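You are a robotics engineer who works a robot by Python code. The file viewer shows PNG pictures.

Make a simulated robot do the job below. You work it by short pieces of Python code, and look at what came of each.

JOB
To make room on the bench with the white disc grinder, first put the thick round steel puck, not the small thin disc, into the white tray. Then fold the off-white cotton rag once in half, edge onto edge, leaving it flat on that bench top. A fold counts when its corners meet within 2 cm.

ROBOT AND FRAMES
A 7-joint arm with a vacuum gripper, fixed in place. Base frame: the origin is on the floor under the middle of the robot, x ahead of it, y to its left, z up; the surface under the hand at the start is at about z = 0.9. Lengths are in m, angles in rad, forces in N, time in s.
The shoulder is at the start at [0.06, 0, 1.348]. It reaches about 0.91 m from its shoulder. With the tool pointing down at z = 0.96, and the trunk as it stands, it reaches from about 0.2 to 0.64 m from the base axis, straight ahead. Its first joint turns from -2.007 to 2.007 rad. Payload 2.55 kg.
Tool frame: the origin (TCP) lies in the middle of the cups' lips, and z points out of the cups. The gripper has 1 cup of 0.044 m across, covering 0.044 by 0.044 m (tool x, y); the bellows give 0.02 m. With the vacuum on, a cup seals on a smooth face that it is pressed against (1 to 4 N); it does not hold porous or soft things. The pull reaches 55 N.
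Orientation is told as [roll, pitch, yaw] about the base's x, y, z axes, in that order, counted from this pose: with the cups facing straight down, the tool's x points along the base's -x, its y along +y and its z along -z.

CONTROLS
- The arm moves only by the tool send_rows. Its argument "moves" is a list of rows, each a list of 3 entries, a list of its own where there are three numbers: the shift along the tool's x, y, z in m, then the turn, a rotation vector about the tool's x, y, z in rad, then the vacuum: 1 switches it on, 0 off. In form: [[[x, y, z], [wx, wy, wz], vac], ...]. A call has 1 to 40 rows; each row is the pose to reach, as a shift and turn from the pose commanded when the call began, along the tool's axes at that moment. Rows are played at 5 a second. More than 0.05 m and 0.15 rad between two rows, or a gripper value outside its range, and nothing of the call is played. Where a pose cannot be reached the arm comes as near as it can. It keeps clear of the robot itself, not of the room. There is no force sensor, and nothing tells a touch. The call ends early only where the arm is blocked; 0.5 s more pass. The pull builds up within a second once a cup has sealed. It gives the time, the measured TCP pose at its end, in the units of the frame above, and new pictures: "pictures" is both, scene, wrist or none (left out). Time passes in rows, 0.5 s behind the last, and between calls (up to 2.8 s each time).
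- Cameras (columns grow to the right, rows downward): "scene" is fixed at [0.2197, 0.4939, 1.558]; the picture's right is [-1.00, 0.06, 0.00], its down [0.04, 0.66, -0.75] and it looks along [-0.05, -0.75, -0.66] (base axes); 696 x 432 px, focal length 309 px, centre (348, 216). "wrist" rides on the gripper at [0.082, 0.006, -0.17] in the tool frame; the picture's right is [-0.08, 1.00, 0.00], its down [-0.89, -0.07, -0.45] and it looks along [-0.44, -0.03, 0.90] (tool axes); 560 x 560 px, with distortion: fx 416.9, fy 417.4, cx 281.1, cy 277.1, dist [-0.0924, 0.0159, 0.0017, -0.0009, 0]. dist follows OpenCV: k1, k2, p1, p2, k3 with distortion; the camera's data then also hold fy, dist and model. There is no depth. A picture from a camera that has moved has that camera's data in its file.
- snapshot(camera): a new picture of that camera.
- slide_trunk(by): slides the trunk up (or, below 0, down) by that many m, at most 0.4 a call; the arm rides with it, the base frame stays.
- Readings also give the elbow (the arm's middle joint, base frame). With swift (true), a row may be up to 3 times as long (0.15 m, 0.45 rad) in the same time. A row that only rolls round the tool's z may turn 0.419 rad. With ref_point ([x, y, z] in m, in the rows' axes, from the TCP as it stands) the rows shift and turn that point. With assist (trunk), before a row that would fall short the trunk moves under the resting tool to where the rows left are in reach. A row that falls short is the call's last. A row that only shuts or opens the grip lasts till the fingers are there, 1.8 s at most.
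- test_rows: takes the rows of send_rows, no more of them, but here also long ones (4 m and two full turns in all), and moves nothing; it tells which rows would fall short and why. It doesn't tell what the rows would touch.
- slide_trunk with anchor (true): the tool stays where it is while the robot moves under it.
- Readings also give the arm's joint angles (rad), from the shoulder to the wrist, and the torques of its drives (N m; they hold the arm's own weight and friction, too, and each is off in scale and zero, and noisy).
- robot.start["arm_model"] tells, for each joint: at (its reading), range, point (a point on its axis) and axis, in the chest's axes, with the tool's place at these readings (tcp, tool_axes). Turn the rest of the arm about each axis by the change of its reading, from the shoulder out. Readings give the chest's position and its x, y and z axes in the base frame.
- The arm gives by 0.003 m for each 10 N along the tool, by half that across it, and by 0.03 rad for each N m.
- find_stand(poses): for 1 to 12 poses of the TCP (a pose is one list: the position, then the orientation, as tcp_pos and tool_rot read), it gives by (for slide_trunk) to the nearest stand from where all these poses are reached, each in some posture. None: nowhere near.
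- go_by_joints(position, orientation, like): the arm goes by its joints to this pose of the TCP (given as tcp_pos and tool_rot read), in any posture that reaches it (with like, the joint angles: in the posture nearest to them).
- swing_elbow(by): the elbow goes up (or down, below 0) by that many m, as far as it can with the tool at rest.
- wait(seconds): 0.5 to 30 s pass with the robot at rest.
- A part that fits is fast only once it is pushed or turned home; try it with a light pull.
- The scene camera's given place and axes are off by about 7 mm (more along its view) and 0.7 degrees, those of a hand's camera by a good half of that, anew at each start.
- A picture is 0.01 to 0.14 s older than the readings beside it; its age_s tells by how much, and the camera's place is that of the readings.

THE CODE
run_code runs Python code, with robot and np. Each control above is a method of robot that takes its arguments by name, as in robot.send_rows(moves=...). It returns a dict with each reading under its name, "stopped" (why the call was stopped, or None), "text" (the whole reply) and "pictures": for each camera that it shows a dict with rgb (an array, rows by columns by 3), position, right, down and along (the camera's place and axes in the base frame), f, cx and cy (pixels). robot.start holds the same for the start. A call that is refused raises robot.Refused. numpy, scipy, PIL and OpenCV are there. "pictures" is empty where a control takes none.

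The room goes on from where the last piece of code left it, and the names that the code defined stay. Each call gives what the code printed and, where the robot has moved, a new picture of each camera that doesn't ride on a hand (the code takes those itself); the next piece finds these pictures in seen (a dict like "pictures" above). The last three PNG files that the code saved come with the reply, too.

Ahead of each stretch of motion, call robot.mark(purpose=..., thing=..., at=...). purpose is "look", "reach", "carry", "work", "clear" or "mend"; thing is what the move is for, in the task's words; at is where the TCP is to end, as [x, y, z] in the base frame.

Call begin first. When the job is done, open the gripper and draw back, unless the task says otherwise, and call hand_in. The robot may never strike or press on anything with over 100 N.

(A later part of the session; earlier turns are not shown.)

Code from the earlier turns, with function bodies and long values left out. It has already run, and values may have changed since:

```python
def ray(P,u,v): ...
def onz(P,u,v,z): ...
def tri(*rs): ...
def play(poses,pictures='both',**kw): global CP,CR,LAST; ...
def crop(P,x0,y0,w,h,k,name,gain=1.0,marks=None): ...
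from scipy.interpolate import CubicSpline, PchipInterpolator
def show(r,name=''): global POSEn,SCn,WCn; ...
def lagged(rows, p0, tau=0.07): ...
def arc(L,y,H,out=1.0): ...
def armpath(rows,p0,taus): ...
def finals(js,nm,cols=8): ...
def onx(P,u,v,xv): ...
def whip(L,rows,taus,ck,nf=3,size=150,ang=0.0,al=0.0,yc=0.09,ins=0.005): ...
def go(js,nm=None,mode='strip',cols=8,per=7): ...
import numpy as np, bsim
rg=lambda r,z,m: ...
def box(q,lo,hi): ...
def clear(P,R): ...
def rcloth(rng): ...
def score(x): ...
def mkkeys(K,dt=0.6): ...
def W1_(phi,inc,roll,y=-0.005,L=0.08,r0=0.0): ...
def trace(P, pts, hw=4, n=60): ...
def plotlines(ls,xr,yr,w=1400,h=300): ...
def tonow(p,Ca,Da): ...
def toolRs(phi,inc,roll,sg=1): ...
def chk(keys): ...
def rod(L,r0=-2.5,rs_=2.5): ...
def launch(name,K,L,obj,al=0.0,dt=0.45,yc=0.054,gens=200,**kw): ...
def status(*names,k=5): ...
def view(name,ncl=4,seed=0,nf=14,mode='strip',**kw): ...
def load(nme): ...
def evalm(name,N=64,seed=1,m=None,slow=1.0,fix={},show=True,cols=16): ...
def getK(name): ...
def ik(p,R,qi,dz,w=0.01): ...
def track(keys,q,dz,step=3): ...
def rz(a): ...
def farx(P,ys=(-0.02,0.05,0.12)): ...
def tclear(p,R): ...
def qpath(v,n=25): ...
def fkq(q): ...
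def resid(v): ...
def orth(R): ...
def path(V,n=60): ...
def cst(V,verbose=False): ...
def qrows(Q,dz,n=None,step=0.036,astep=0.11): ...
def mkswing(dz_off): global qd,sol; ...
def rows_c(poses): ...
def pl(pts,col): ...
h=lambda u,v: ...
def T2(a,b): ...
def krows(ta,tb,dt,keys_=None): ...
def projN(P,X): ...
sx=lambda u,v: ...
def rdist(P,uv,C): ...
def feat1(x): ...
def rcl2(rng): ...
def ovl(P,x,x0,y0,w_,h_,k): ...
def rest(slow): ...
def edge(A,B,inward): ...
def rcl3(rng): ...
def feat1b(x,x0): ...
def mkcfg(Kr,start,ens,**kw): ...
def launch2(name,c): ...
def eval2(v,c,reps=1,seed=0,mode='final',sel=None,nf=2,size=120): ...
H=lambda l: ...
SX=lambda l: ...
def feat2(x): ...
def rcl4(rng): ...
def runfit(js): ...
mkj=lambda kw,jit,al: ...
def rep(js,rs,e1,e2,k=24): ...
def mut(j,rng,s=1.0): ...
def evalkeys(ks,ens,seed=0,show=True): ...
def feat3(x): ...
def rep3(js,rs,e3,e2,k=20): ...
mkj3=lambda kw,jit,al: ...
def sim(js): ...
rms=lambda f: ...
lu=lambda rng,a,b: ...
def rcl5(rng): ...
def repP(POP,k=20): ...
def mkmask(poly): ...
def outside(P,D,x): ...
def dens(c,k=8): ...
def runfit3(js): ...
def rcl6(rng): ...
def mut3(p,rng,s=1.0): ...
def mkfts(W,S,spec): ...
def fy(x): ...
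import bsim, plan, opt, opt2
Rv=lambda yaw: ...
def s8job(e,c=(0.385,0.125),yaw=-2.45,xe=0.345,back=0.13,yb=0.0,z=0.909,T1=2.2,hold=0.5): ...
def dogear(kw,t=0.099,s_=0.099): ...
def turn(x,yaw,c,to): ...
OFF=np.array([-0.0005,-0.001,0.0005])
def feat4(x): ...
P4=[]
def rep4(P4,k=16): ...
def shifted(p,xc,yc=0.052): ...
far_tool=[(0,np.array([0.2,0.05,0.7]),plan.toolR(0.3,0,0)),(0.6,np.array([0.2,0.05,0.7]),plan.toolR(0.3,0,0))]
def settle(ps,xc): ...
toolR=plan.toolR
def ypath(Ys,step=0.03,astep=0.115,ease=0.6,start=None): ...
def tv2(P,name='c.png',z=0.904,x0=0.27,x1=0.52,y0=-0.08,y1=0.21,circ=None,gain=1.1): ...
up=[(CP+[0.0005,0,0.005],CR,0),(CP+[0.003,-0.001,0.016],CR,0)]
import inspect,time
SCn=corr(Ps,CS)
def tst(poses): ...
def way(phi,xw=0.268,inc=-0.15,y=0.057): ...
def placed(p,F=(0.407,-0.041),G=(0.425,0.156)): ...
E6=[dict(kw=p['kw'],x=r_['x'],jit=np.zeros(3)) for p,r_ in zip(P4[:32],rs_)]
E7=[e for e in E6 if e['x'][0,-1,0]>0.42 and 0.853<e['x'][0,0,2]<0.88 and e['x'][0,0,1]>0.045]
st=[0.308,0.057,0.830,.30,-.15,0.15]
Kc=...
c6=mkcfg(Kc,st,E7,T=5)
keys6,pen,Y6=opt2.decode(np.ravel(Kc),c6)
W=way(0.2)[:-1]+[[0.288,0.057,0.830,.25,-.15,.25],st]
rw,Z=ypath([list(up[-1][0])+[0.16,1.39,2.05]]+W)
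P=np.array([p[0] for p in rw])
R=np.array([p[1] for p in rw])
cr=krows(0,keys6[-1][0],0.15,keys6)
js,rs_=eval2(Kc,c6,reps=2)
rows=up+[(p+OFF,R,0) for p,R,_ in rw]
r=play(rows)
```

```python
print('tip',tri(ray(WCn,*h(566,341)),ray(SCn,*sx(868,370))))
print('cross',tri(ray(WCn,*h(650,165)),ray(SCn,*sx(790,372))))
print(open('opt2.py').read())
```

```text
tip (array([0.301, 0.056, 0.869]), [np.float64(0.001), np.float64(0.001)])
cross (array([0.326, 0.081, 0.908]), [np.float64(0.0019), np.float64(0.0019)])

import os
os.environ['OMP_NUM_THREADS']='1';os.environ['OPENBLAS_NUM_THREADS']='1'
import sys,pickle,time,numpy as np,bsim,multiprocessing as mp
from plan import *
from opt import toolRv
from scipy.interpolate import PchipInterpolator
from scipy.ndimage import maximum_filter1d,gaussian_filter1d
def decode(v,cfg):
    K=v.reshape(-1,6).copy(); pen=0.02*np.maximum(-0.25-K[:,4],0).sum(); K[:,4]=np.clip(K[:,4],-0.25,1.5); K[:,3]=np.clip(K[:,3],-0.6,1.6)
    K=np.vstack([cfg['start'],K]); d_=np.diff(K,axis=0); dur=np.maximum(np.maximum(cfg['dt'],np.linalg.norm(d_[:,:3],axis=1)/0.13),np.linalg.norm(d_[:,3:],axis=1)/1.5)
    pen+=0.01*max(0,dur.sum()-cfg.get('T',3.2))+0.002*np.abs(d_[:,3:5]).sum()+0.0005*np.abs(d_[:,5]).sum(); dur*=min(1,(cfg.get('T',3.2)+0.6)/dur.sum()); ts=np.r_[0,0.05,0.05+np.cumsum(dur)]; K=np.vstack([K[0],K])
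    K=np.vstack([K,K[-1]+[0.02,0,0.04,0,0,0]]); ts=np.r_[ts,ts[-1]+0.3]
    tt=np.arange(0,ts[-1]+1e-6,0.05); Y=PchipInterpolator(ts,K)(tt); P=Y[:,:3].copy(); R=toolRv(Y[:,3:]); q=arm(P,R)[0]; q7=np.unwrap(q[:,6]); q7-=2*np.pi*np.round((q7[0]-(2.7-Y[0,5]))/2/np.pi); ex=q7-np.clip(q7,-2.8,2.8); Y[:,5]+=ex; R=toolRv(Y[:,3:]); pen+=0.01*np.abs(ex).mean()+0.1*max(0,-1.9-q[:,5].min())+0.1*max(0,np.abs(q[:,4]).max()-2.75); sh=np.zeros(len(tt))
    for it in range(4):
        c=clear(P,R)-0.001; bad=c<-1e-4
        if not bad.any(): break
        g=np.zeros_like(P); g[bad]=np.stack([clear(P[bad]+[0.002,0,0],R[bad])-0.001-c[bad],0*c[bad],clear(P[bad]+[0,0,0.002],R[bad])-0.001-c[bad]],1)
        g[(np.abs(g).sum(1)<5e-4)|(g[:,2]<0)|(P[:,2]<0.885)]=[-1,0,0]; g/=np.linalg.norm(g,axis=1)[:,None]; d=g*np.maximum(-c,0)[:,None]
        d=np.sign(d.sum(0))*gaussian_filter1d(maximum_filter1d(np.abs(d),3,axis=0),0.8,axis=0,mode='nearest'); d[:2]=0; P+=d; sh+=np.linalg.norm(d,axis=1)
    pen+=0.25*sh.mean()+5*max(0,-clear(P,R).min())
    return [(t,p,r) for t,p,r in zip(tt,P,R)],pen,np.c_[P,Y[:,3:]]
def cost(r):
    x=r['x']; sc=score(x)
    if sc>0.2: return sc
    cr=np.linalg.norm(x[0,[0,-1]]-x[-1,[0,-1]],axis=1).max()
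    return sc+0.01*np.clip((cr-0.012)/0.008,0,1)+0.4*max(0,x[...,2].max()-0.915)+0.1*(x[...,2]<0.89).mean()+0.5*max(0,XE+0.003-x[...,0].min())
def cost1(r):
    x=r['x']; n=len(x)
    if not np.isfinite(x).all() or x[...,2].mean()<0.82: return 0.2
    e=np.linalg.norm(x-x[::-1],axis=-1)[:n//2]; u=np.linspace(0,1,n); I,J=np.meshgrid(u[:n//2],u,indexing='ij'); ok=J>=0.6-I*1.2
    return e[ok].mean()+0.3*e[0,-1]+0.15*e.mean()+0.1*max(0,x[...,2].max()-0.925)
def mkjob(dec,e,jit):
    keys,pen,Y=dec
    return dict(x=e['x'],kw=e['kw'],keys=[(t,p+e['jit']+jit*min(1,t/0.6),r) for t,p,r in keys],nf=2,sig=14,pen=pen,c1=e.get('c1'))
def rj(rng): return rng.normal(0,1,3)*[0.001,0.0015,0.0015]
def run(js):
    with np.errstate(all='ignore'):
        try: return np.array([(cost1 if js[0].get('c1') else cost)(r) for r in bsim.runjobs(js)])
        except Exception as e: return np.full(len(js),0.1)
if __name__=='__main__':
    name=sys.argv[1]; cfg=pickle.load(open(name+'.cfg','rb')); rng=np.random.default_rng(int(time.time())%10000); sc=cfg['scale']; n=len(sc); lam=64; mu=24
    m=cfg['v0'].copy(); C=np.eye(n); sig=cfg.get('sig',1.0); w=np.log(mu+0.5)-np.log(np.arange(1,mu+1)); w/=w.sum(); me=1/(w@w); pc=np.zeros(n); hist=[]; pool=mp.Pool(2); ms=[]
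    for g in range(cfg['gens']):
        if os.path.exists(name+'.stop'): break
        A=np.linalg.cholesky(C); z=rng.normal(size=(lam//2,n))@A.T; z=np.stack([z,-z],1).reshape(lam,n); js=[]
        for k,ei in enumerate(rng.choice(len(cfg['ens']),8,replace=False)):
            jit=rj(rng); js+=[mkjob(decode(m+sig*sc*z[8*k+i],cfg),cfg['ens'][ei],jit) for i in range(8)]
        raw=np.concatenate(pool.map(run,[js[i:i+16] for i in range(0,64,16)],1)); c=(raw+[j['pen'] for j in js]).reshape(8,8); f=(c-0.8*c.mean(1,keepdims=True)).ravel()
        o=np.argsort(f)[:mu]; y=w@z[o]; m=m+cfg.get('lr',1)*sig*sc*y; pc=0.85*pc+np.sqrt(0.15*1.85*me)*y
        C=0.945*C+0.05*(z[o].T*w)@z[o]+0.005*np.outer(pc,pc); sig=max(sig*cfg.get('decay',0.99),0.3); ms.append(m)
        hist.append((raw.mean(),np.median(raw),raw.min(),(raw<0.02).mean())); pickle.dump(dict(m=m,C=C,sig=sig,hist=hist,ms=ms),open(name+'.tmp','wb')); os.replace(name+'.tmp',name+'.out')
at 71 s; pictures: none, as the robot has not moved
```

```python
t0=time.time()
rs_=sim([dict(x=placed(p,F=(0.409,-0.043),G=(0.421,0.154)),kw=dict(p['kw'],damp=25),keys=far_tool,nf=2) for p in P4])
E8=[dict(kw=p['kw'],x=r_['x'],jit=np.zeros(3)) for p,r_ in zip(P4,rs_)]
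def err(e):
    x=e['x']; return np.linalg.norm((x[0,0]-[0.303,0.056,0.869])*[1,1,1])+0.7*np.linalg.norm(x[0,-1,:2]-[0.423,0.167])
o=np.argsort([err(e) for e in E8]); E9=[E8[i] for i in o[:12]]
for e in E9: x=e['x']; print(np.round([x[0,0],x[0,-1]],3).tolist(),round(err(e),3),{k:(round(v,4) if isinstance(v,float) else v) for k,v in e['kw'].items()})
c6=mkcfg(Kc,st,E9,T=5)
js,rs_=eval2(Kc,c6,mode='strip',sel=[0,1,2,3,4,5],nf=14,size=135)
print(time.time()-t0)
```

```text
[[0.307, 0.062, 0.87], [0.421, 0.159, 0.903]] 0.013 {'n': 19, 'flip': 0, 'c': 0.0111, 'rad': 0.0012, 'mub': 0.4823, 'mut': 2.1787, 'mus': 0.9739, 'muc': 0.6923, 'damp': 2.3368, 'shear': 0.4529, 'seed': 23435, 'parts': array([[ 0.022, -0.013,  0.   ,  0.004,  0.   ],
       [ 0.012, -0.016, -0.004,  0.005,  0.   ],
       [ 0.009, -0.145, -0.008,  0.008,  1.   ],
       [ 0.026, -0.185, -0.14 ,  0.008,  1.   ],
       [ 0.038, -0.31 , -0.18 ,  0.008,  1.   ]]), 'ks': 2.2319, 'warp': 0.0}
[[0.31, 0.05, 0.864], [0.422, 0.159, 0.903]] 0.016 {'n': 15, 'flip': 3, 'c': 0.0133, 'rad': 0.0015, 'mub': 0.4794, 'mut': 2.03, 'mus': 0.9761, 'muc': 0.4359, 'damp': 8.0423, 'shear': 0.4563, 'seed': 230768, 'parts': array([[ 0.022, -0.019,  0.   ,  0.004,  0.   ],
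       [ 0.018, -0.016, -0.004,  0.005,  0.   ],
       [ 0.009, -0.145, -0.008,  0.008,  1.   ],
       [ 0.026, -0.185, -0.14 ,  0.008,  1.   ],
       [ 0.038, -0.31 , -0.18 ,  0.008,  1.   ]]), 'ks': 1.8962, 'warp': 1.0}
[[0.303, 0.043, 0.87], [0.422, 0.161, 0.903]] 0.017 {'n': 21, 'flip': 0, 'c': 0.0099, 'rad': 0.0014, 'mub': 0.4283, 'mut': 2.1904, 'mus': 1.1042, 'muc': 0.4318, 'damp': 6.2476, 'shear': 0.461, 'seed': 801806, 'parts': array([[ 0.022, -0.015,  0.   ,  0.004,  0.   ],
       [ 0.018, -0.016, -0.004,  0.005,  0.   ],
       [ 0.009, -0.145, -0.008,  0.008,  1.   ],
       [ 0.026, -0.185, -0.14 ,  0.008,  1.   ],
       [ 0.038, -0.31 , -0.18 ,  0.008,  1.   ]]), 'ks': 1.7115, 'warp': 0.0}
[[0.309, 0.06, 0.855], [0.421, 0.165, 0.902]] 0.017 {'n': 21, 'flip': 3, 'c': 0.0145, 'rad': 0.0012, 'mub': 0.4273, 'mut': 1.6054, 'mus': 1.0742, 'muc': 0.312, 'damp': 6.1518, 'shear': 0.3073, 'seed': 929328, 'parts': array([[ 0.022, -0.014,  0.   ,  0.004,  0.   ],
       [ 0.012, -0.016, -0.004,  0.005,  0.   ],
       [ 0.009, -0.145, -0.008,  0.008,  1.   ],
       [ 0.026, -0.185, -0.14 ,  0.008,  1.   ],
       [ 0.038, -0.31 , -0.18 ,  0.008,  1.   ]]), 'ks': 1.5119, 'warp': 1.0}
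[[0.307, 0.056, 0.856], [0.421, 0.156, 0.901]] 0.022 {'n': 21, 'flip': 0, 'c': 0.0089, 'rad': 0.0014, 'mub': 0.5027, 'mut': 1.8402, 'mus': 0.854, 'muc': 0.7914, 'damp': 8.9252, 'shear': 0.324, 'seed': 246073, 'parts': array([[ 0.022, -0.014,  0.   ,  0.004,  0.   ],
       [ 0.018, -0.016, -0.004,  0.005,  0.   ],
       [ 0.009, -0.145, -0.008,  0.008,  1.   ],
       [ 0.026, -0.185, -0.14 ,  0.008,  1.   ],
       [ 0.038, -0.31 , -0.18 ,  0.008,  1.   ]]), 'ks': 4.8847, 'warp': 0.0}
[[0.308, 0.046, 0.856], [0.423, 0.158, 0.905]] 0.024 {'n': 19, 'flip': 3, 'c': 0.0137, 'rad': 0.0011, 'mub': 0.4106, 'mut': 1.638, 'mus': 0.4634, 'muc': 0.7805, 'damp': 7.4924, 'shear': 0.5261, 'seed': 669553, 'parts': array([[ 0.022, -0.012,  0.   ,  0.004,  0.   ],
       [ 0.018, -0.016, -0.004,  0.005,  0.   ],
       [ 0.009, -0.145, -0.008,  0.008,  1.   ],
       [ 0.026, -0.185, -0.14 ,  0.008,  1.   ],
       [ 0.038, -0.31 , -0.18 ,  0.008,  1.   ]]), 'ks': 4.3923, 'warp': 1.0}
[[0.309, 0.055, 0.854], [0.421, 0.155, 0.901]] 0.025 {'n': 19, 'flip': 3, 'c': 0.0123, 'rad': 0.0013, 'mub': 0.528, 'mut': 2.1473, 'mus': 1.1886, 'muc': 0.3936, 'damp': 6.8526, 'shear': 0.6859, 'seed': 176449, 'parts': array([[ 0.022, -0.012,  0.   ,  0.004,  0.   ],
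       [ 0.012, -0.016, -0.004,  0.005,  0.   ],
       [ 0.009, -0.145, -0.008,  0.008,  1.   ],
       [ 0.026, -0.185, -0.14 ,  0.008,  1.   ],
       [ 0.038, -0.31 , -0.18 ,  0.008,  1.   ]]), 'ks': 2.2451, 'warp': 0.0}
[[0.292, 0.04, 0.877], [0.421, 0.162, 0.908]] 0.025 {'n': 21, 'flip': 0, 'c': 0.0139, 'rad': 0.0014, 'mub': 0.4269, 'mut': 2.0452, 'mus': 0.8016, 'muc': 0.5294, 'damp': 9.3908, 'shear': 0.2837, 'seed': 377046, 'parts': array([[ 0.022, -0.012,  0.   ,  0.004,  0.   ],
       [ 0.018, -0.016, -0.004,  0.005,  0.   ],
       [ 0.009, -0.145, -0.008,  0.008,  1.   ],
       [ 0.026, -0.185, -0.14 ,  0.008,  1.   ],
       [ 0.038, -0.31 , -0.18 ,  0.008,  1.   ]]), 'ks': 2.1448, 'warp': 1.0}
[[0.308, 0.063, 0.85], [0.42, 0.161, 0.903]] 0.026 {'n': 21, 'flip': 3, 'c': 0.0148, 'rad': 0.0013, 'mub': 0.5175, 'mut': 1.606, 'mus': 0.8928, 'muc': 0.4684, 'damp': 7.0095, 'shear': 0.3367, 'seed': 78324, 'parts': array([[ 0.022, -0.016,  0.   ,  0.004,  0.   ],
       [ 0.012, -0.016, -0.004,  0.005,  0.   ],
       [ 0.009, -0.145, -0.008,  0.008,  1.   ],
       [ 0.026, -0.185, -0.14 ,  0.008,  1.   ],
       [ 0.038, -0.31 , -0.18 ,  0.008,  1.   ]]), 'ks': 1.9921, 'warp': 0.0}
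[[0.316, 0.052, 0.891], [0.421, 0.167, 0.901]] 0.027 {'n': 19, 'flip': 3, 'c': 0.0102, 'rad': 0.0014, 'mub': 0.5877, 'mut': 2.1077, 'mus': 0.7072, 'muc': 0.4251, 'damp': 4.6635, 'shear': 0.2739, 'seed': 958666, 'parts': array([[ 0.022, -0.015,  0.   ,  0.004,  0.   ],
       [ 0.018, -0.016, -0.004,  0.005,  0.   ],
       [ 0.009, -0.145, -0.008,  0.008,  1.   ],
       [ 0.026, -0.185, -0.14 ,  0.008,  1.   ],
       [ 0.038, -0.31 , -0.18 ,  0.008,  1.   ]]), 'ks': 1.6086, 'warp': 1.0}
[[0.312, 0.057, 0.855], [0.408, 0.166, 0.901]] 0.028 {'n': 19, 'flip': 2, 'c': 0.0126, 'rad': 0.0014, 'mub': 0.5297, 'mut': 2.057, 'mus': 0.6808, 'muc': 0.4019, 'damp': 6.2124, 'shear': 0.4885, 'seed': 114847, 'parts': array([[ 0.022, -0.011,  0.   ,  0.004,  0.   ],
       [ 0.018, -0.016, -0.004,  0.005,  0.   ],
       [ 0.009, -0.145, -0.008,  0.008,  1.   ],
       [ 0.026, -0.185, -0.14 ,  0.008,  1.   ],
       [ 0.038, -0.31 , -0.18 ,  0.008,  1.   ]]), 'ks': 1.9181, 'warp': 1.0}
[[0.307, 0.033, 0.861], [0.42, 0.16, 0.908]] 0.03 {'n': 17, 'flip': 3, 'c': 0.0109, 'rad': 0.0011, 'mub': 0.5792, 'mut': 1.9824, 'mus': 0.4526, 'muc': 0.7786, 'damp': 3.5454, 'shear': 0.7706, 'seed': 914214, 'parts': array([[ 0.022, -0.02 ,  0.   ,  0.004,  0.   ],
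       [ 0.018, -0.016, -0.004,  0.005,  0.   ],
       [ 0.009, -0.145, -0.008,  0.008,  1.   ],
       [ 0.026, -0.185, -0.14 ,  0.008,  1.   ],
       [ 0.038, -0.31 , -0.18 ,  0.008,  1.   ]]), 'ks': 2.3385, 'warp': 1.0}
s 28
pen 0.0039 T 4.35 cost 0.0272 corners ok 0.6666666666666666 zmax 0.913
66.18250918388367
at 71 s; pictures: a.png, b.png
```

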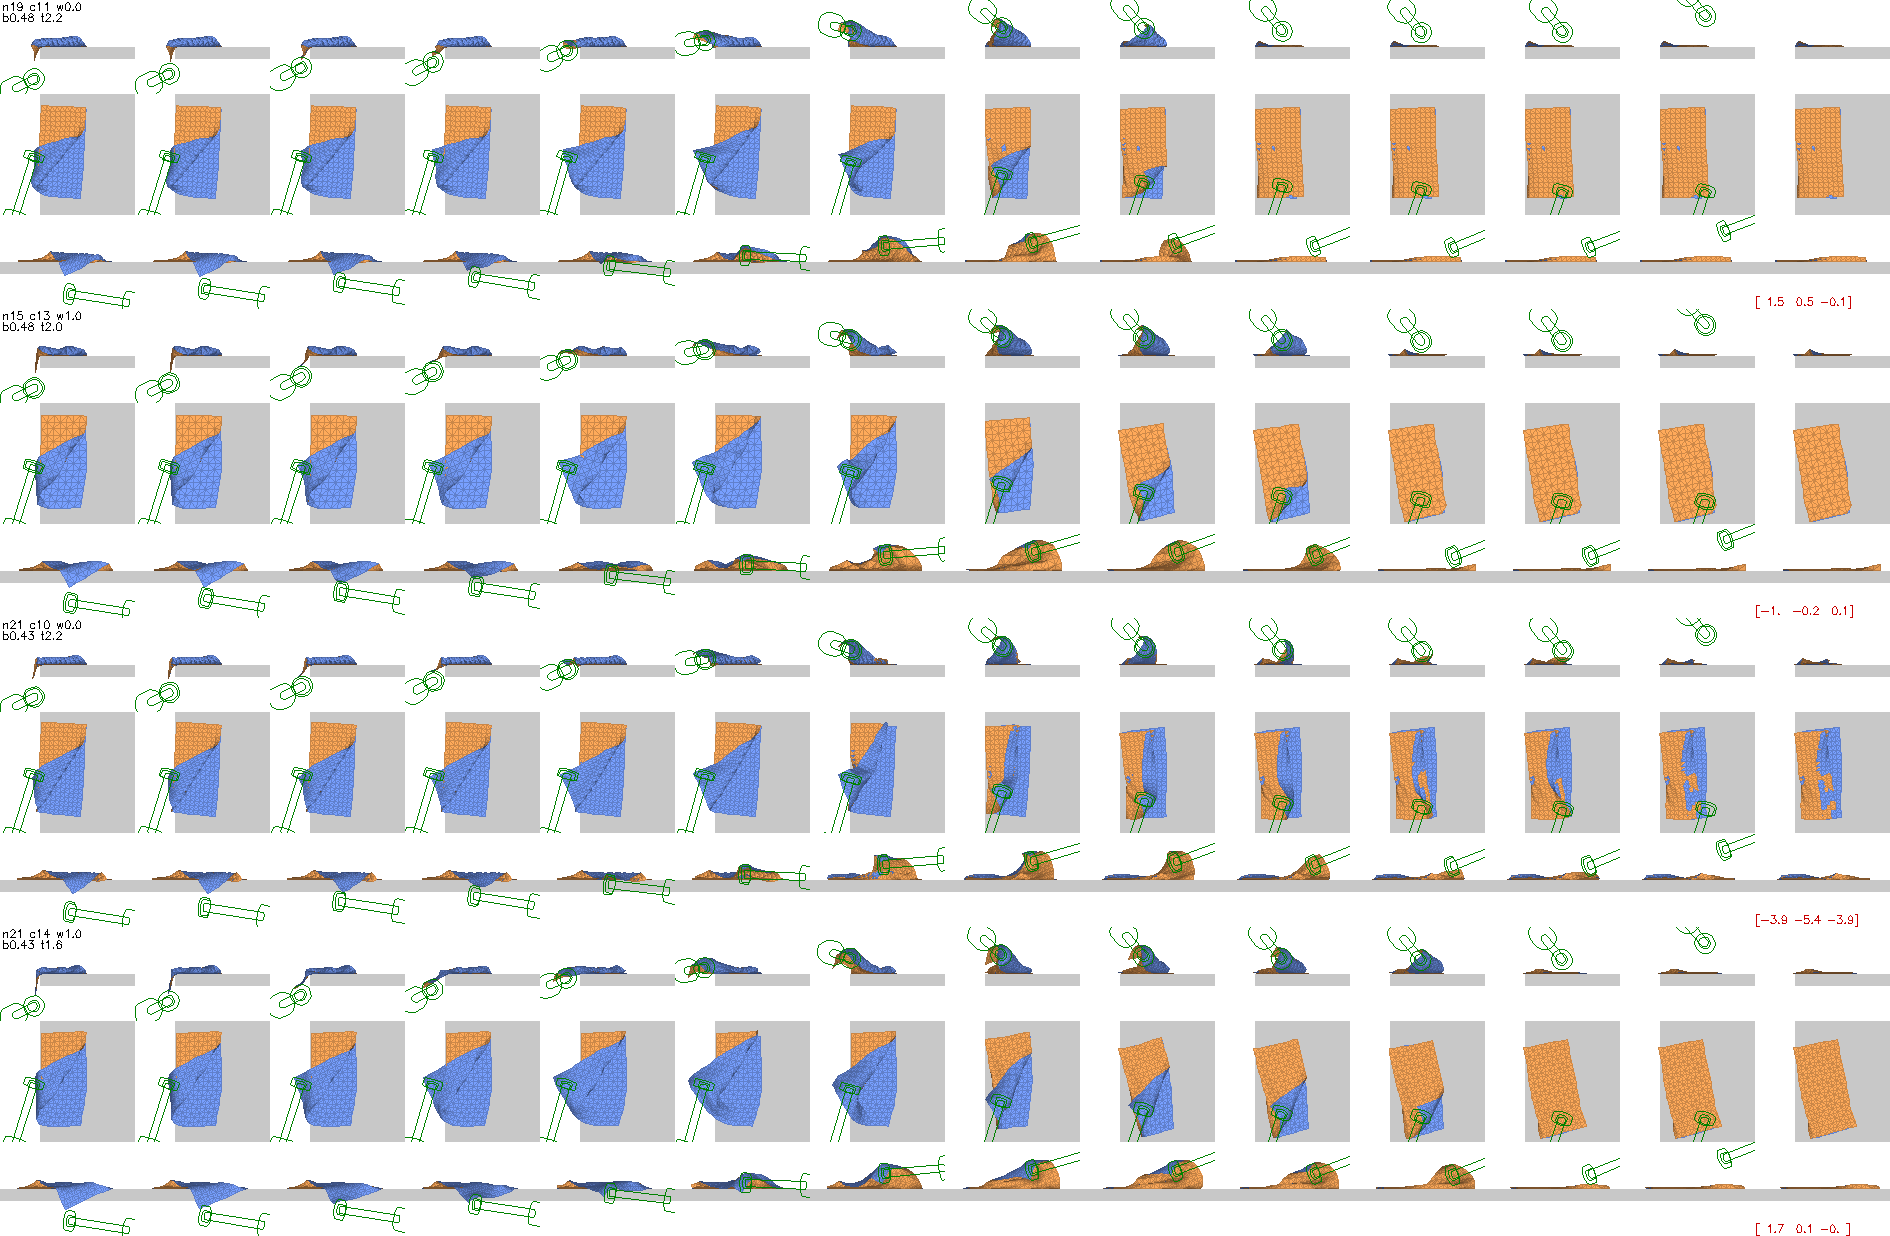

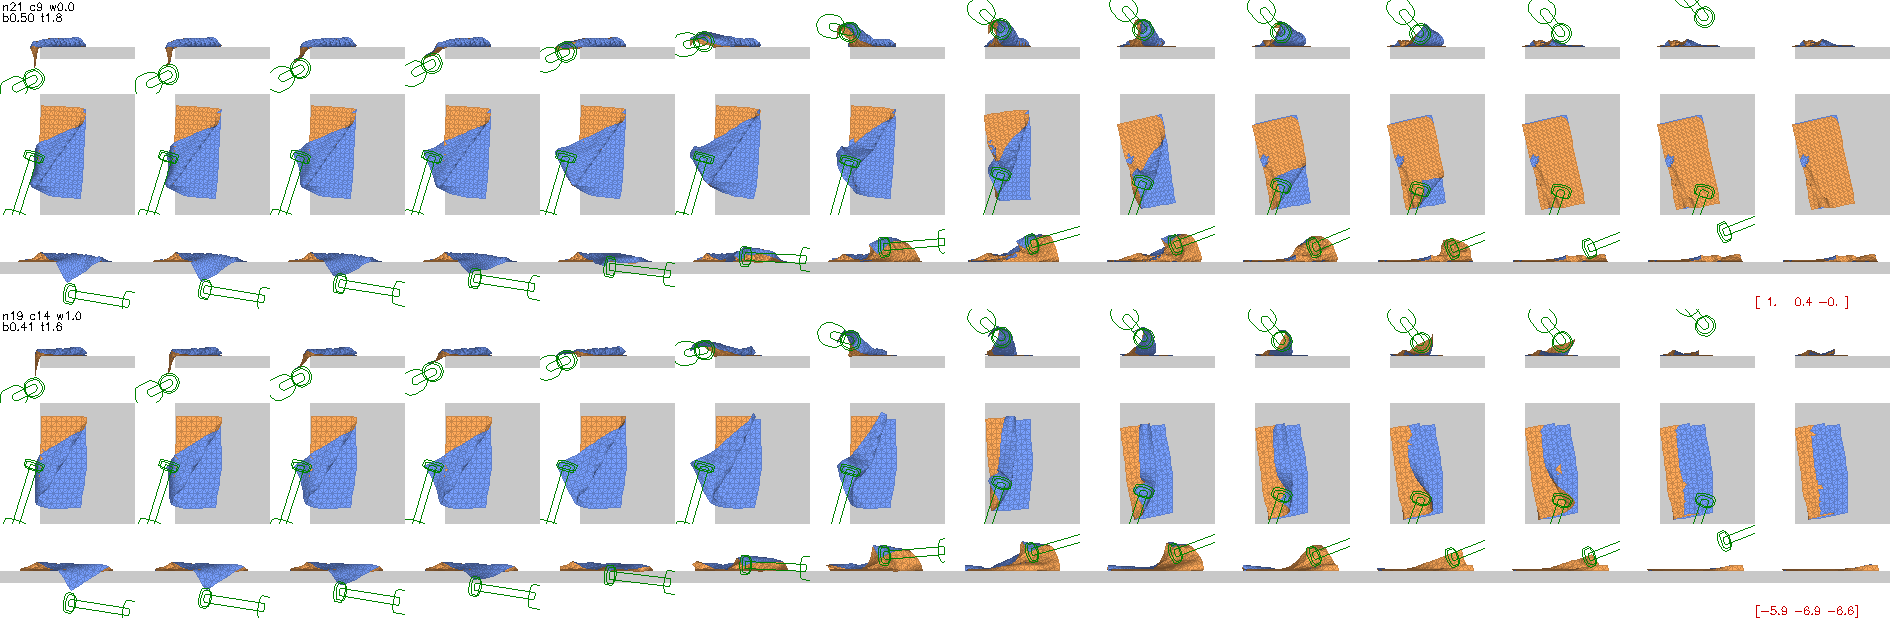

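```python
st=[0.309,0.056,0.830,.30,-.15,0.2]
def var(w=3.1,dy=0.0,z=0.94,r1=2.4):
    k=r1/2.4
    return [[0.308,0.057,0.850,.30,-.15,0.2+0.4*k],[0.294,0.057,0.869,.28,-.15,1.6*k],[0.292,0.057-dy*.3,0.897,.27,-.1,r1],[0.306,0.054-dy*.7,0.922,.27,0,w],[0.337,0.04-dy,z,.28,.15,w],[0.368,0.008-dy*.5,z,.3,.3,w-.3],[0.384,-0.01,0.93,.3,.35,max(w-1.4,0.4)],[0.403,-0.02,0.927,.3,.35,max(w-2.3,0.3)]]
def batch(Ks,ens,start,seed=0,T=5):
    out=[]
    for K_ in Ks:
        c=mkcfg(K_,start,ens,T=T); dec=opt2.decode(np.ravel(K_),c); rng=np.random.default_rng(seed)
        rs=sim([opt2.mkjob(dec,e,opt2.rj(rng)) for e in ens]); out.append(rs)
        g=np.array([np.linalg.norm(r_['x'][0,[0,-1]]-r_['x'][-1,[0,-1]],axis=1) for r_ in rs])
        print('near',(g[:,0]*100).round(1),'\n far',(g[:,1]*100).round(1),'ok',(g.max(1)<0.02).sum(),'cost',np.mean([opt2.cost(r_) for r_ in rs]).round(4),flush=True)
    return out
t0=time.time()
o_=batch([var(2.5,0,r1=2.1),var(2.0,0,r1=1.8),var(2.6,0.012,r1=2.1)],E9,st); print(time.time()-t0)
```

```text
near [0.3 1.6 2.1 1.4 0.4 1.  1.2 0.8 2.  3.6 2.4 3.8] 
 far [0.2 0.3 4.1 0.2 0.3 0.4 0.9 0.4 0.3 0.9 0.3 5.4] ok 8 cost 0.0228
near [1.3 0.7 1.7 1.6 2.  1.  2.3 0.5 1.7 4.  4.  1.6] 
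 far [0.2 0.4 0.4 0.3 0.3 0.5 0.8 0.4 0.2 1.  1.  0.3] ok 8 cost 0.0233
near [1.6 4.8 3.9 1.3 0.5 5.9 2.4 1.2 2.  4.2 2.7 5. ] 
 far [0.3 5.7 5.9 0.3 0.3 6.6 0.9 0.6 0.3 0.7 0.4 5.4] ok 4 cost 0.0318
67.62446594238281
at 71 s; pictures: none, as the robot has not moved
```

```python
t0=time.time()
o2_=batch([var(1.6,0,r1=1.5),var(2.0,-0.008,r1=1.8),var(1.2,0,r1=1.2),var(2.0,0,z=0.932,r1=1.8),var(2.0,0,z=0.95,r1=1.8)],E9,st); print(time.time()-t0)
for r_ in o_[1]: x=r_['x']; print(np.round([x[0,0],x[0,-1],x[-1,0],x[-1,-1]],3).tolist(),x[...,0].min().round(3),x[...,2].max().round(3))
```

```text
near [1.8 0.8 0.9 1.8 2.4 1.1 2.2 1.  1.2 4.1 1.5 1.8] 
 far [0.3 0.4 0.3 0.4 0.3 0.5 0.7 0.3 2.4 1.3 0.5 0.5] ok 8 cost 0.0223
near [1.2 0.7 1.3 1.4 2.  1.1 2.1 0.8 1.6 3.8 0.9 1.9] 
 far [0.3 0.3 0.5 0.2 0.3 0.5 0.7 0.5 0.3 1.1 0.4 0.4] ok 10 cost 0.0187
near [1.6 1.  0.5 1.9 3.  1.1 2.3 1.5 1.1 4.5 2.7 1.3] 
 far [0.3 0.5 0.2 0.6 0.3 0.5 0.8 0.3 2.5 1.3 0.7 0.4] ok 7 cost 0.0245
near [2.1 0.7 1.8 1.8 2.  1.  2.5 1.9 1.9 4.  4.  1.2] 
 far [0.3 0.3 0.3 0.3 0.3 0.4 0.9 0.4 0.2 1.1 0.6 0.3] ok 8 cost 0.026
near [0.9 0.7 1.3 1.1 1.9 1.1 1.3 0.9 1.4 4.  4.  1.5] 
 far [0.2 0.3 0.4 0.2 0.3 0.5 0.3 0.3 0.3 1.  0.4 0.4] ok 10 cost 0.02
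102.95489931106567
[[0.433, -0.042, 0.901], [0.415, 0.155, 0.901], [0.42, -0.046, 0.901], [0.416, 0.153, 0.901]] 0.317 0.919
[[0.438, -0.05, 0.901], [0.417, 0.148, 0.904], [0.431, -0.051, 0.901], [0.416, 0.145, 0.901]] 0.318 0.914
[[0.427, -0.042, 0.901], [0.419, 0.154, 0.904], [0.41, -0.043, 0.901], [0.42, 0.156, 0.901]] 0.32 0.911
[[0.436, -0.041, 0.901], [0.418, 0.155, 0.903], [0.421, -0.044, 0.901], [0.419, 0.152, 0.901]] 0.32 0.911
[[0.435, -0.031, 0.904], [0.413, 0.146, 0.901], [0.431, -0.051, 0.901], [0.413, 0.147, 0.904]] 0.316 0.912
[[0.437, -0.05, 0.901], [0.419, 0.147, 0.902], [0.428, -0.054, 0.901], [0.418, 0.142, 0.901]] 0.32 0.912
[[0.45, -0.035, 0.901], [0.416, 0.16, 0.901], [0.429, -0.046, 0.901], [0.416, 0.152, 0.904]] 0.318 0.912
[[0.415, -0.04, 0.904], [0.422, 0.158, 0.903], [0.411, -0.041, 0.901], [0.421, 0.155, 0.901]] 0.314 0.905
[[0.456, -0.046, 0.901], [0.415, 0.147, 0.903], [0.438, -0.048, 0.901], [0.414, 0.148, 0.901]] 0.317 0.911
[[0.401, -0.005, 0.903], [0.419, 0.163, 0.901], [0.412, -0.043, 0.901], [0.421, 0.153, 0.901]] 0.321 0.912
[[0.458, -0.033, 0.901], [0.412, 0.158, 0.901], [0.42, -0.047, 0.901], [0.42, 0.151, 0.901]] 0.331 0.913
[[0.418, -0.053, 0.904], [0.415, 0.146, 0.902], [0.434, -0.053, 0.901], [0.413, 0.143, 0.901]] 0.321 0.92
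at 71 s; pictures: none, as the robot has not moved
```

```python
OFF=np.array([-0.002,0.0005,0.001])
Kc=var(2.0,-0.008,z=0.945,r1=1.8); st=[0.3085,0.056,0.8295,.30,-.15,0.15]
c6=mkcfg(Kc,st,E9,T=5); keys6,pen,Y6=opt2.decode(np.ravel(Kc),c6)
tt6=np.array([k[0] for k in keys6]); i1=int(np.argmax(Y6[:,2]>=0.8965)); print(tt6[i1]); print(Y6[:i1+1:2].round(3))
Ys=[[0.3085,0.056,0.8295,.30,-.15,0.15],[0.3075,0.057,0.850,.30,-.15,0.5],[0.2935,0.058,0.869,.28,-.15,1.2],[0.2915,0.059,0.897,.27,-.1,1.8]]
rw,Z=ypath(Ys,step=0.012,astep=0.26,ease=0.5); print(Z.round(3))
P=np.array([p[0] for p in rw]); R=np.array([p[1] for p in rw]); print(len(rw),plan.clear(P,R).round(4))
rows=[(p+OFF,R_,0) for p,R_,_ in rw]; print(tst(rows))
```

```text
1.3
[[ 0.308  0.056  0.83   0.3   -0.15   0.27 ]
 [ 0.308  0.056  0.83   0.3   -0.15   0.27 ]
 [ 0.308  0.056  0.836  0.3   -0.15   0.267]
 [ 0.308  0.057  0.843  0.3   -0.15   0.37 ]
 [ 0.306  0.057  0.85   0.3   -0.15   0.5  ]
 [ 0.302  0.057  0.854  0.298 -0.15   0.631]
 [ 0.299  0.057  0.858  0.294 -0.15   0.78 ]
 [ 0.297  0.057  0.862  0.288 -0.15   0.938]
 [ 0.295  0.057  0.866  0.283 -0.15   1.097]
 [ 0.294  0.057  0.871  0.279 -0.149  1.251]
 [ 0.293  0.058  0.877  0.276 -0.142  1.419]
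 [ 0.292  0.058  0.884  0.273 -0.129  1.587]
 [ 0.291  0.059  0.892  0.27  -0.112  1.73 ]
 [ 0.29   0.059  0.9    0.27  -0.094  1.826]]
[[ 0.308  0.056  0.835  0.3   -0.15   0.233]
 [ 0.308  0.057  0.844  0.3   -0.15   0.369]
 [ 0.307  0.057  0.853  0.299 -0.15   0.58 ]
 [ 0.301  0.057  0.859  0.292 -0.15   0.821]
 [ 0.295  0.058  0.865  0.284 -0.15   1.07 ]
 [ 0.293  0.058  0.873  0.278 -0.148  1.31 ]
 [ 0.292  0.059  0.883  0.274 -0.132  1.527]
 [ 0.292  0.059  0.891  0.271 -0.113  1.691]
 [ 0.292  0.059  0.897  0.27  -0.1    1.8  ]]
9 [ 0.006  0.006 -0.001  0.001  0.001  0.002  0.003  0.003  0.001]
every row is in reach
at 71 s; pictures: scene
```

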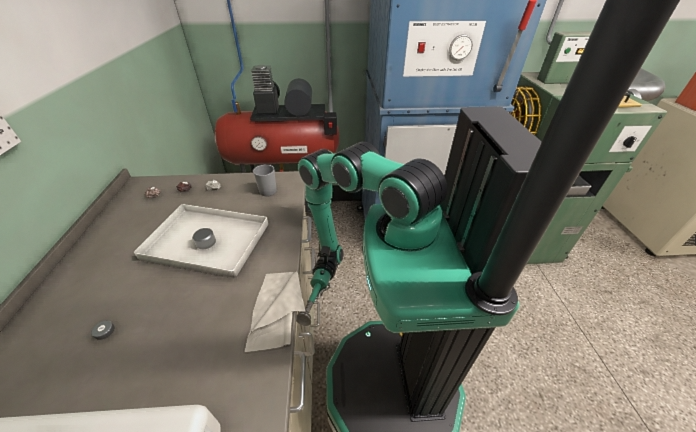

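```python
Ys=[[0.3085,0.056,0.8295,.30,-.15,0.15],[0.305,0.057,0.850,.30,-.15,0.52],[0.2925,0.058,0.869,.28,-.15,1.2],[0.290,0.059,0.897,.27,-.1,1.8]]
rw,Z=ypath(Ys,step=0.012,astep=0.26,ease=0.5)
P=np.array([p[0] for p in rw]); R=np.array([p[1] for p in rw]); print(len(rw),plan.clear(P,R).round(4))
rows=[(p+OFF,R_,0) for p,R_,_ in rw]; print(tst(rows))
HIST7=[Z.copy()]
robot.mark(purpose='work',thing='cotton rag (lift the hanging corner)',at=[0.290,0.059,0.897])
r=play(rows,swift=True); show(r)
```

```text
9 [0.006 0.007 0.002 0.002 0.002 0.003 0.004 0.004 0.002]
every row is in reach
stopped None [] t 73.1 tcp [0.2888, 0.061, 0.8996] cmd [0.288 0.059 0.898] rot [1.672, -0.227, -0.295] cmd [ 1.673 -0.228 -0.293]
 q [0.909, 1.339, 0.222, 1.873, -2.211, -1.496, 1.11] tau [-0.5, -12.4, -4.06, 0.85, -0.1, -1.04, -0.02] chest [-0.0003, 0.0003, 1.1829]
at 73 s; pictures: scene, a.png, b.png
```

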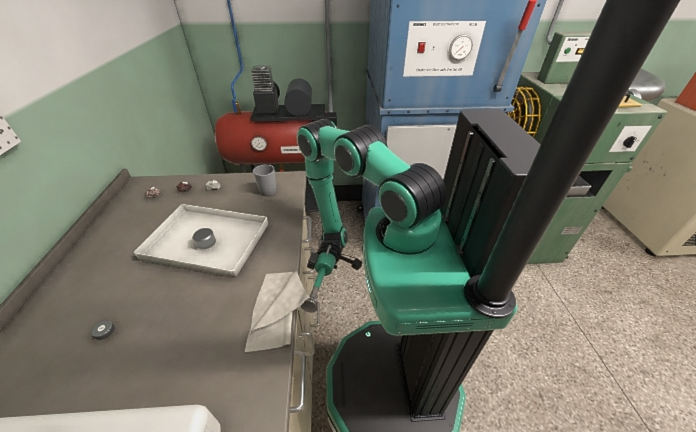

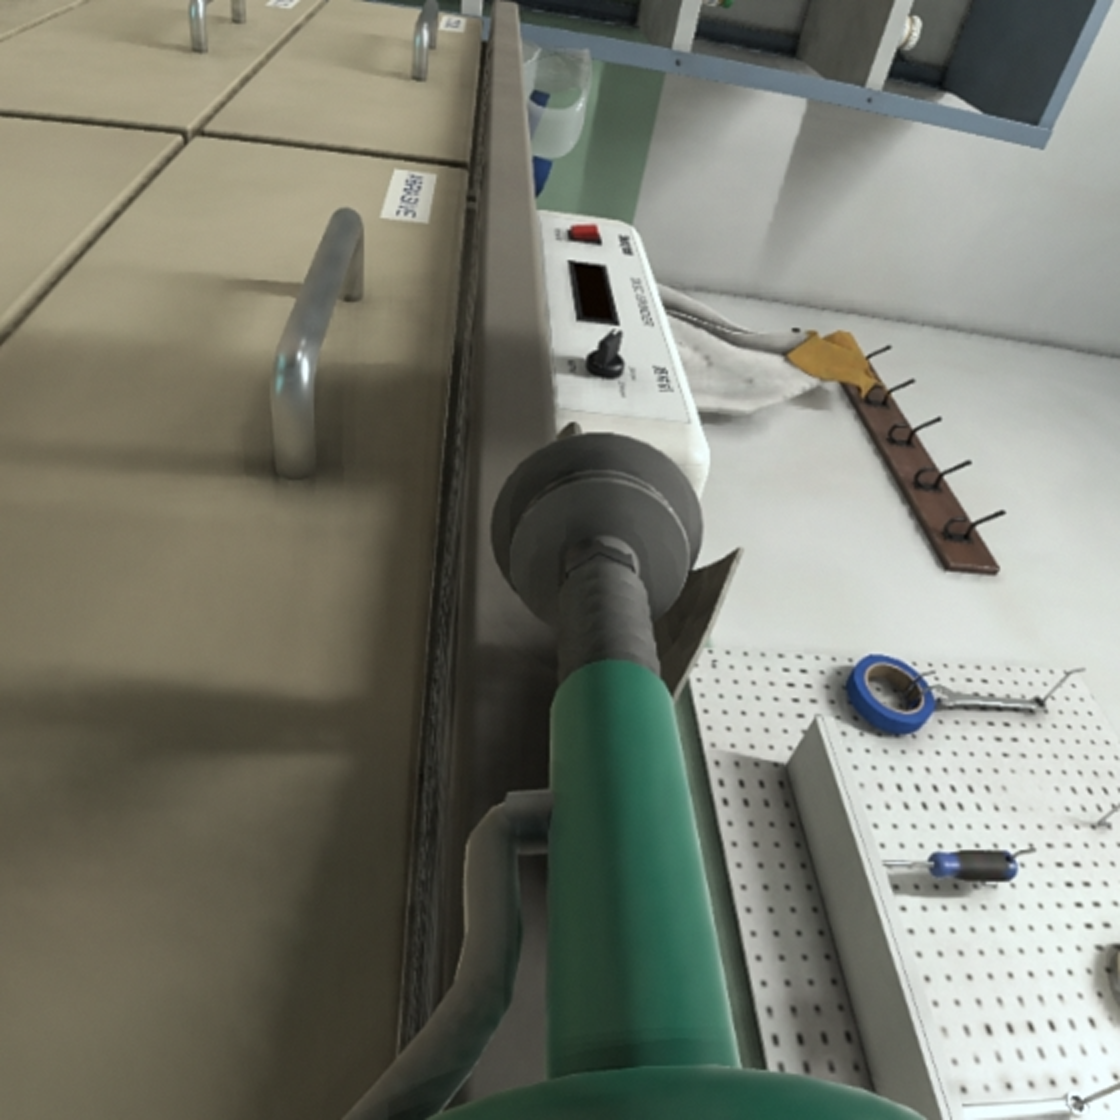

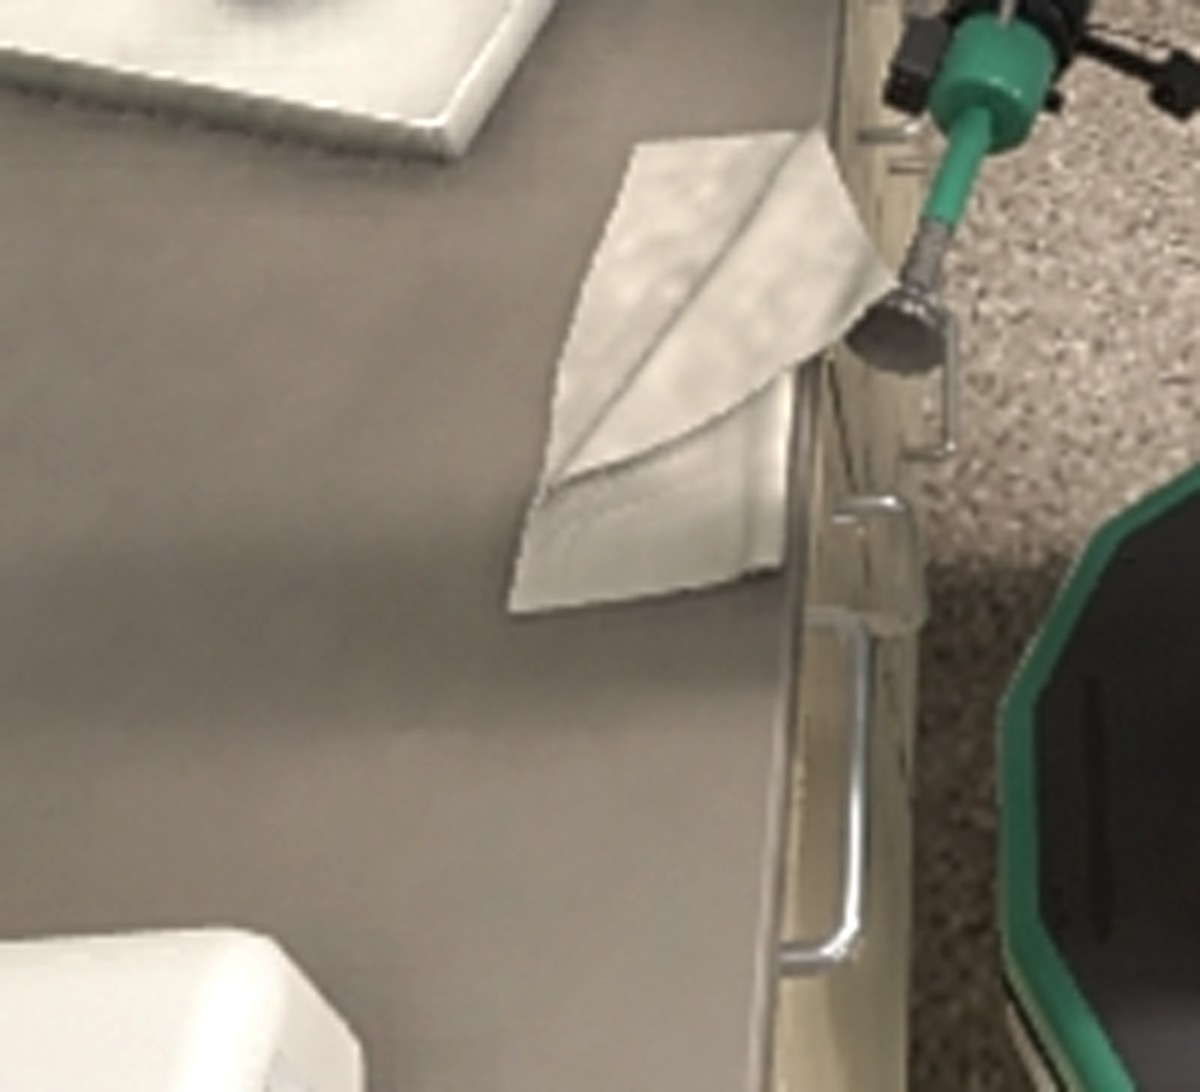

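```python
tip,e_=tri(ray(WCn,*h(742,548)),ray(SCn,*sx(899,287))); print(tip,e_)
p_,R_=POSEn; print('tool frame',R_.T@(tip-p_), 'rel',tip-p_)
crop(WCn,290,240,120,140,8,'a.png',1.3); crop(SCn,280,280,50,45,22,'b.png',1.1)
def keysfrom(Zs,dt=0.2,hold=0.3):
    Zs=np.array(Zs); ts=np.arange(len(Zs))*dt; Zs=np.vstack([Zs,Zs[-1]]); ts=np.r_[ts,ts[-1]+hold]
    tt=np.arange(0,ts[-1]+1e-6,0.05); Y=PchipInterpolator(ts,Zs)(tt); return [(t,y[:3],toolR(*y[3:])) for t,y in zip(tt,Y)]
Z1=np.vstack([Ys[0],Z]); Z1[:,:3]+=np.linspace(0,1,len(Z1))[:,None]*[-0.001,0.002,0.002]
k1=keysfrom(Z1,0.15)
rs_=sim([dict(x=e['x'],kw=e['kw'],keys=k1,nf=2,sig=14) for e in E9])
for r_ in rs_: x=r_['x']; print(np.round([x[0,0],x[0,-1]],3).tolist())
```

```text
[0.285 0.056 0.93 ] [np.float64(0.0007), np.float64(0.0007)]
tool frame [-0.004  0.03  -0.003] rel [-0.004 -0.005  0.03 ]
[[0.314, 0.061, 0.861], [0.421, 0.158, 0.903]]
[[0.312, 0.048, 0.857], [0.422, 0.158, 0.903]]
[[0.314, 0.049, 0.852], [0.421, 0.159, 0.906]]
[[0.305, 0.061, 0.829], [0.411, 0.169, 0.91]]
[[0.303, 0.055, 0.848], [0.421, 0.153, 0.902]]
[[0.305, 0.042, 0.846], [0.413, 0.162, 0.914]]
[[0.3, 0.058, 0.841], [0.421, 0.153, 0.902]]
[[0.291, 0.044, 0.872], [0.422, 0.157, 0.908]]
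[[0.302, 0.063, 0.83], [0.41, 0.166, 0.914]]
[[0.316, 0.053, 0.89], [0.421, 0.167, 0.901]]
[[0.319, 0.059, 0.852], [0.408, 0.166, 0.901]]
[[0.323, 0.032, 0.86], [0.419, 0.16, 0.91]]
at 73 s; pictures: a.png, b.png
```

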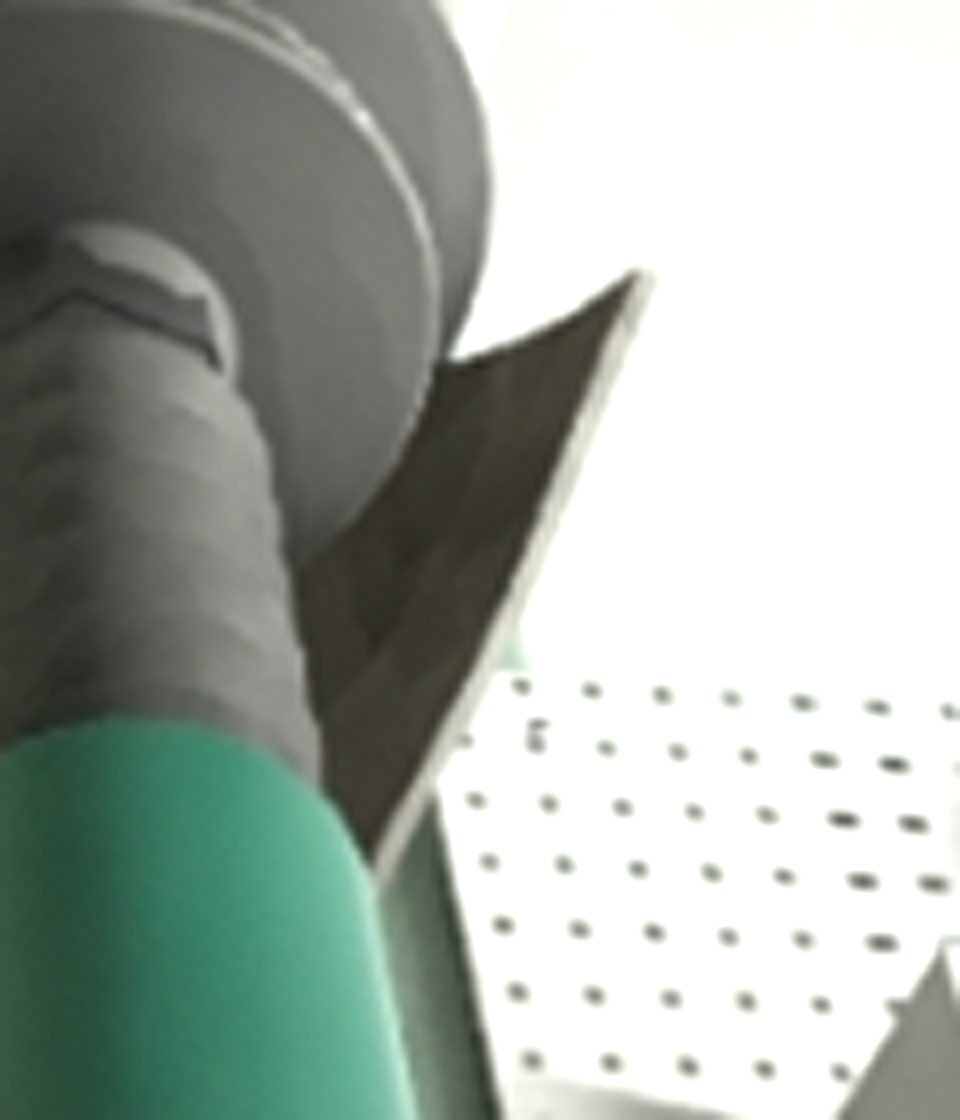

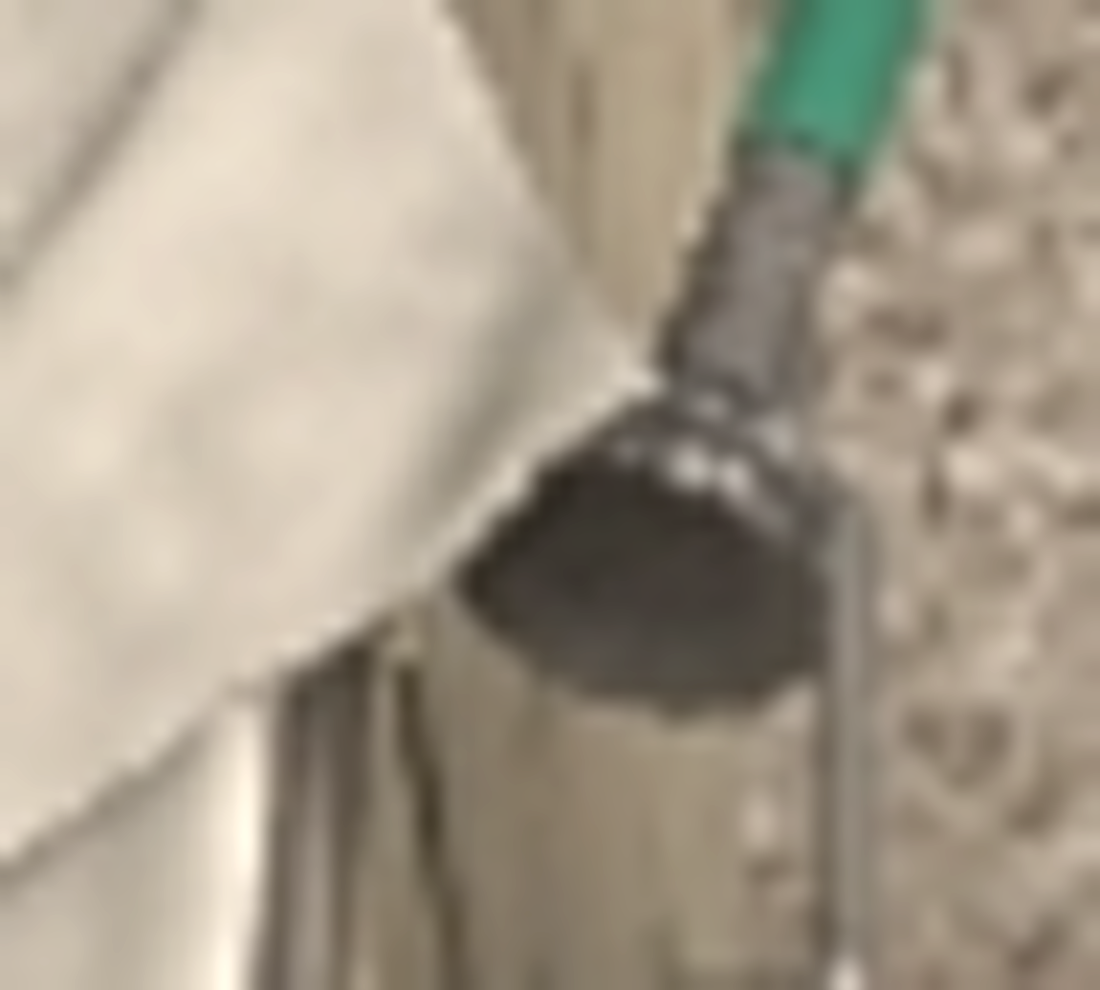

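```python
import bsim
t0=time.time()
rng=np.random.default_rng(1)
cand=[]
for rep in range(4):
    for e in E9[:9]:
        kw=dict(e['kw']); 
        if rep: kw['c']=float(rng.uniform(0.011,0.019)); kw['mut']=float(rng.uniform(0.6,2.0))
        cand.append(dict(kw=kw,x=e['x']))
rs0=sim([dict(x=e['x'],kw=dict(e['kw'],damp=25),keys=far_tool,nf=2) for e in cand])
rs1=sim([dict(x=r_['x'],kw=e['kw'],keys=k1,nf=3,sig=14) for e,r_ in zip(cand,rs0)])
for e,a,b in zip(cand,rs0,rs1):
    x=b['sn'][-2][0]; e['x0']=a['x']; e['x']=x; e['jit']=np.zeros(3)
    e['err']=np.linalg.norm(x[0,0]-tip)+0.5*np.linalg.norm(a['x'][0,0]-[0.301,0.056,0.869])+0.5*np.linalg.norm(x[0,-1]-[0.423,0.165,0.903])
cand.sort(key=lambda e:e['err'])
for e in cand[:24]: print(e['x0'][0,0].round(3),e['x'][0,0].round(3),e['x'][0,-1].round(3),round(e['err'],3),e['kw']['n'],round(e['kw']['c'],4),round(e['kw']['mut'],2),e['x'][...,2].max().round(3))
print(time.time()-t0)
```

```text
[0.308 0.05  0.864] [0.289 0.055 0.923] [0.422 0.159 0.903] 0.016 15 0.0147 0.69 0.925
[0.298 0.056 0.859] [0.297 0.051 0.918] [0.421 0.156 0.901] 0.027 21 0.0154 0.64 0.932
[0.303 0.043 0.869] [0.271 0.053 0.918] [0.421 0.159 0.903] 0.028 21 0.0099 2.19 0.921
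[0.311 0.05  0.864] [0.271 0.059 0.915] [0.422 0.158 0.903] 0.03 15 0.0122 1.93 0.921
[0.31  0.05  0.864] [0.27  0.059 0.914] [0.422 0.158 0.903] 0.031 15 0.0133 2.03 0.922
[0.303 0.062 0.872] [0.28  0.069 0.908] [0.421 0.158 0.903] 0.033 19 0.0151 1.93 0.928
[0.307 0.062 0.869] [0.285 0.07  0.906] [0.421 0.158 0.903] 0.035 19 0.0126 0.97 0.925
[0.308 0.062 0.869] [0.283 0.07  0.906] [0.421 0.158 0.903] 0.035 19 0.0113 1.34 0.923
[0.308 0.062 0.869] [0.277 0.069 0.906] [0.421 0.158 0.903] 0.036 19 0.0111 2.18 0.923
[0.292 0.041 0.875] [0.277 0.042 0.912] [0.422 0.158 0.905] 0.037 21 0.0134 1.23 0.929
[0.291 0.041 0.876] [0.271 0.046 0.915] [0.421 0.158 0.91 ] 0.037 21 0.0139 2.05 0.93
[0.286 0.041 0.883] [0.278 0.042 0.916] [0.422 0.158 0.907] 0.038 21 0.016 1.69 0.934
[0.285 0.041 0.885] [0.279 0.042 0.916] [0.422 0.158 0.908] 0.039 21 0.0165 1.7 0.935
[0.293 0.055 0.864] [0.265 0.065 0.91 ] [0.421 0.155 0.904] 0.039 21 0.0177 1.31 0.936
[0.298 0.056 0.859] [0.262 0.066 0.907] [0.421 0.154 0.903] 0.044 21 0.0153 0.99 0.93
[0.305 0.05  0.865] [0.31  0.057 0.902] [0.422 0.16  0.903] 0.044 15 0.017 0.99 0.928
[0.308 0.046 0.856] [0.264 0.055 0.909] [0.416 0.161 0.912] 0.044 19 0.0137 1.64 0.921
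[0.302 0.046 0.858] [0.262 0.053 0.91 ] [0.415 0.162 0.915] 0.045 19 0.017 1.35 0.925
[0.308 0.06  0.855] [0.262 0.068 0.903] [0.421 0.165 0.904] 0.046 21 0.0157 0.96 0.921
[0.304 0.056 0.855] [0.261 0.064 0.907] [0.421 0.154 0.902] 0.047 19 0.0151 0.76 0.919
[0.306 0.046 0.856] [0.262 0.054 0.909] [0.413 0.162 0.915] 0.047 19 0.0151 1.65 0.923
[0.311 0.046 0.855] [0.263 0.056 0.906] [0.413 0.162 0.914] 0.049 19 0.0123 1.96 0.92
[0.31  0.06  0.854] [0.26  0.068 0.899] [0.42  0.165 0.905] 0.051 21 0.0145 1.61 0.921
[0.308 0.056 0.855] [0.26  0.067 0.903] [0.421 0.153 0.903] 0.052 21 0.0089 1.84 0.921
56.94750642776489
at 73 s; pictures: none, as the robot has not moved
```

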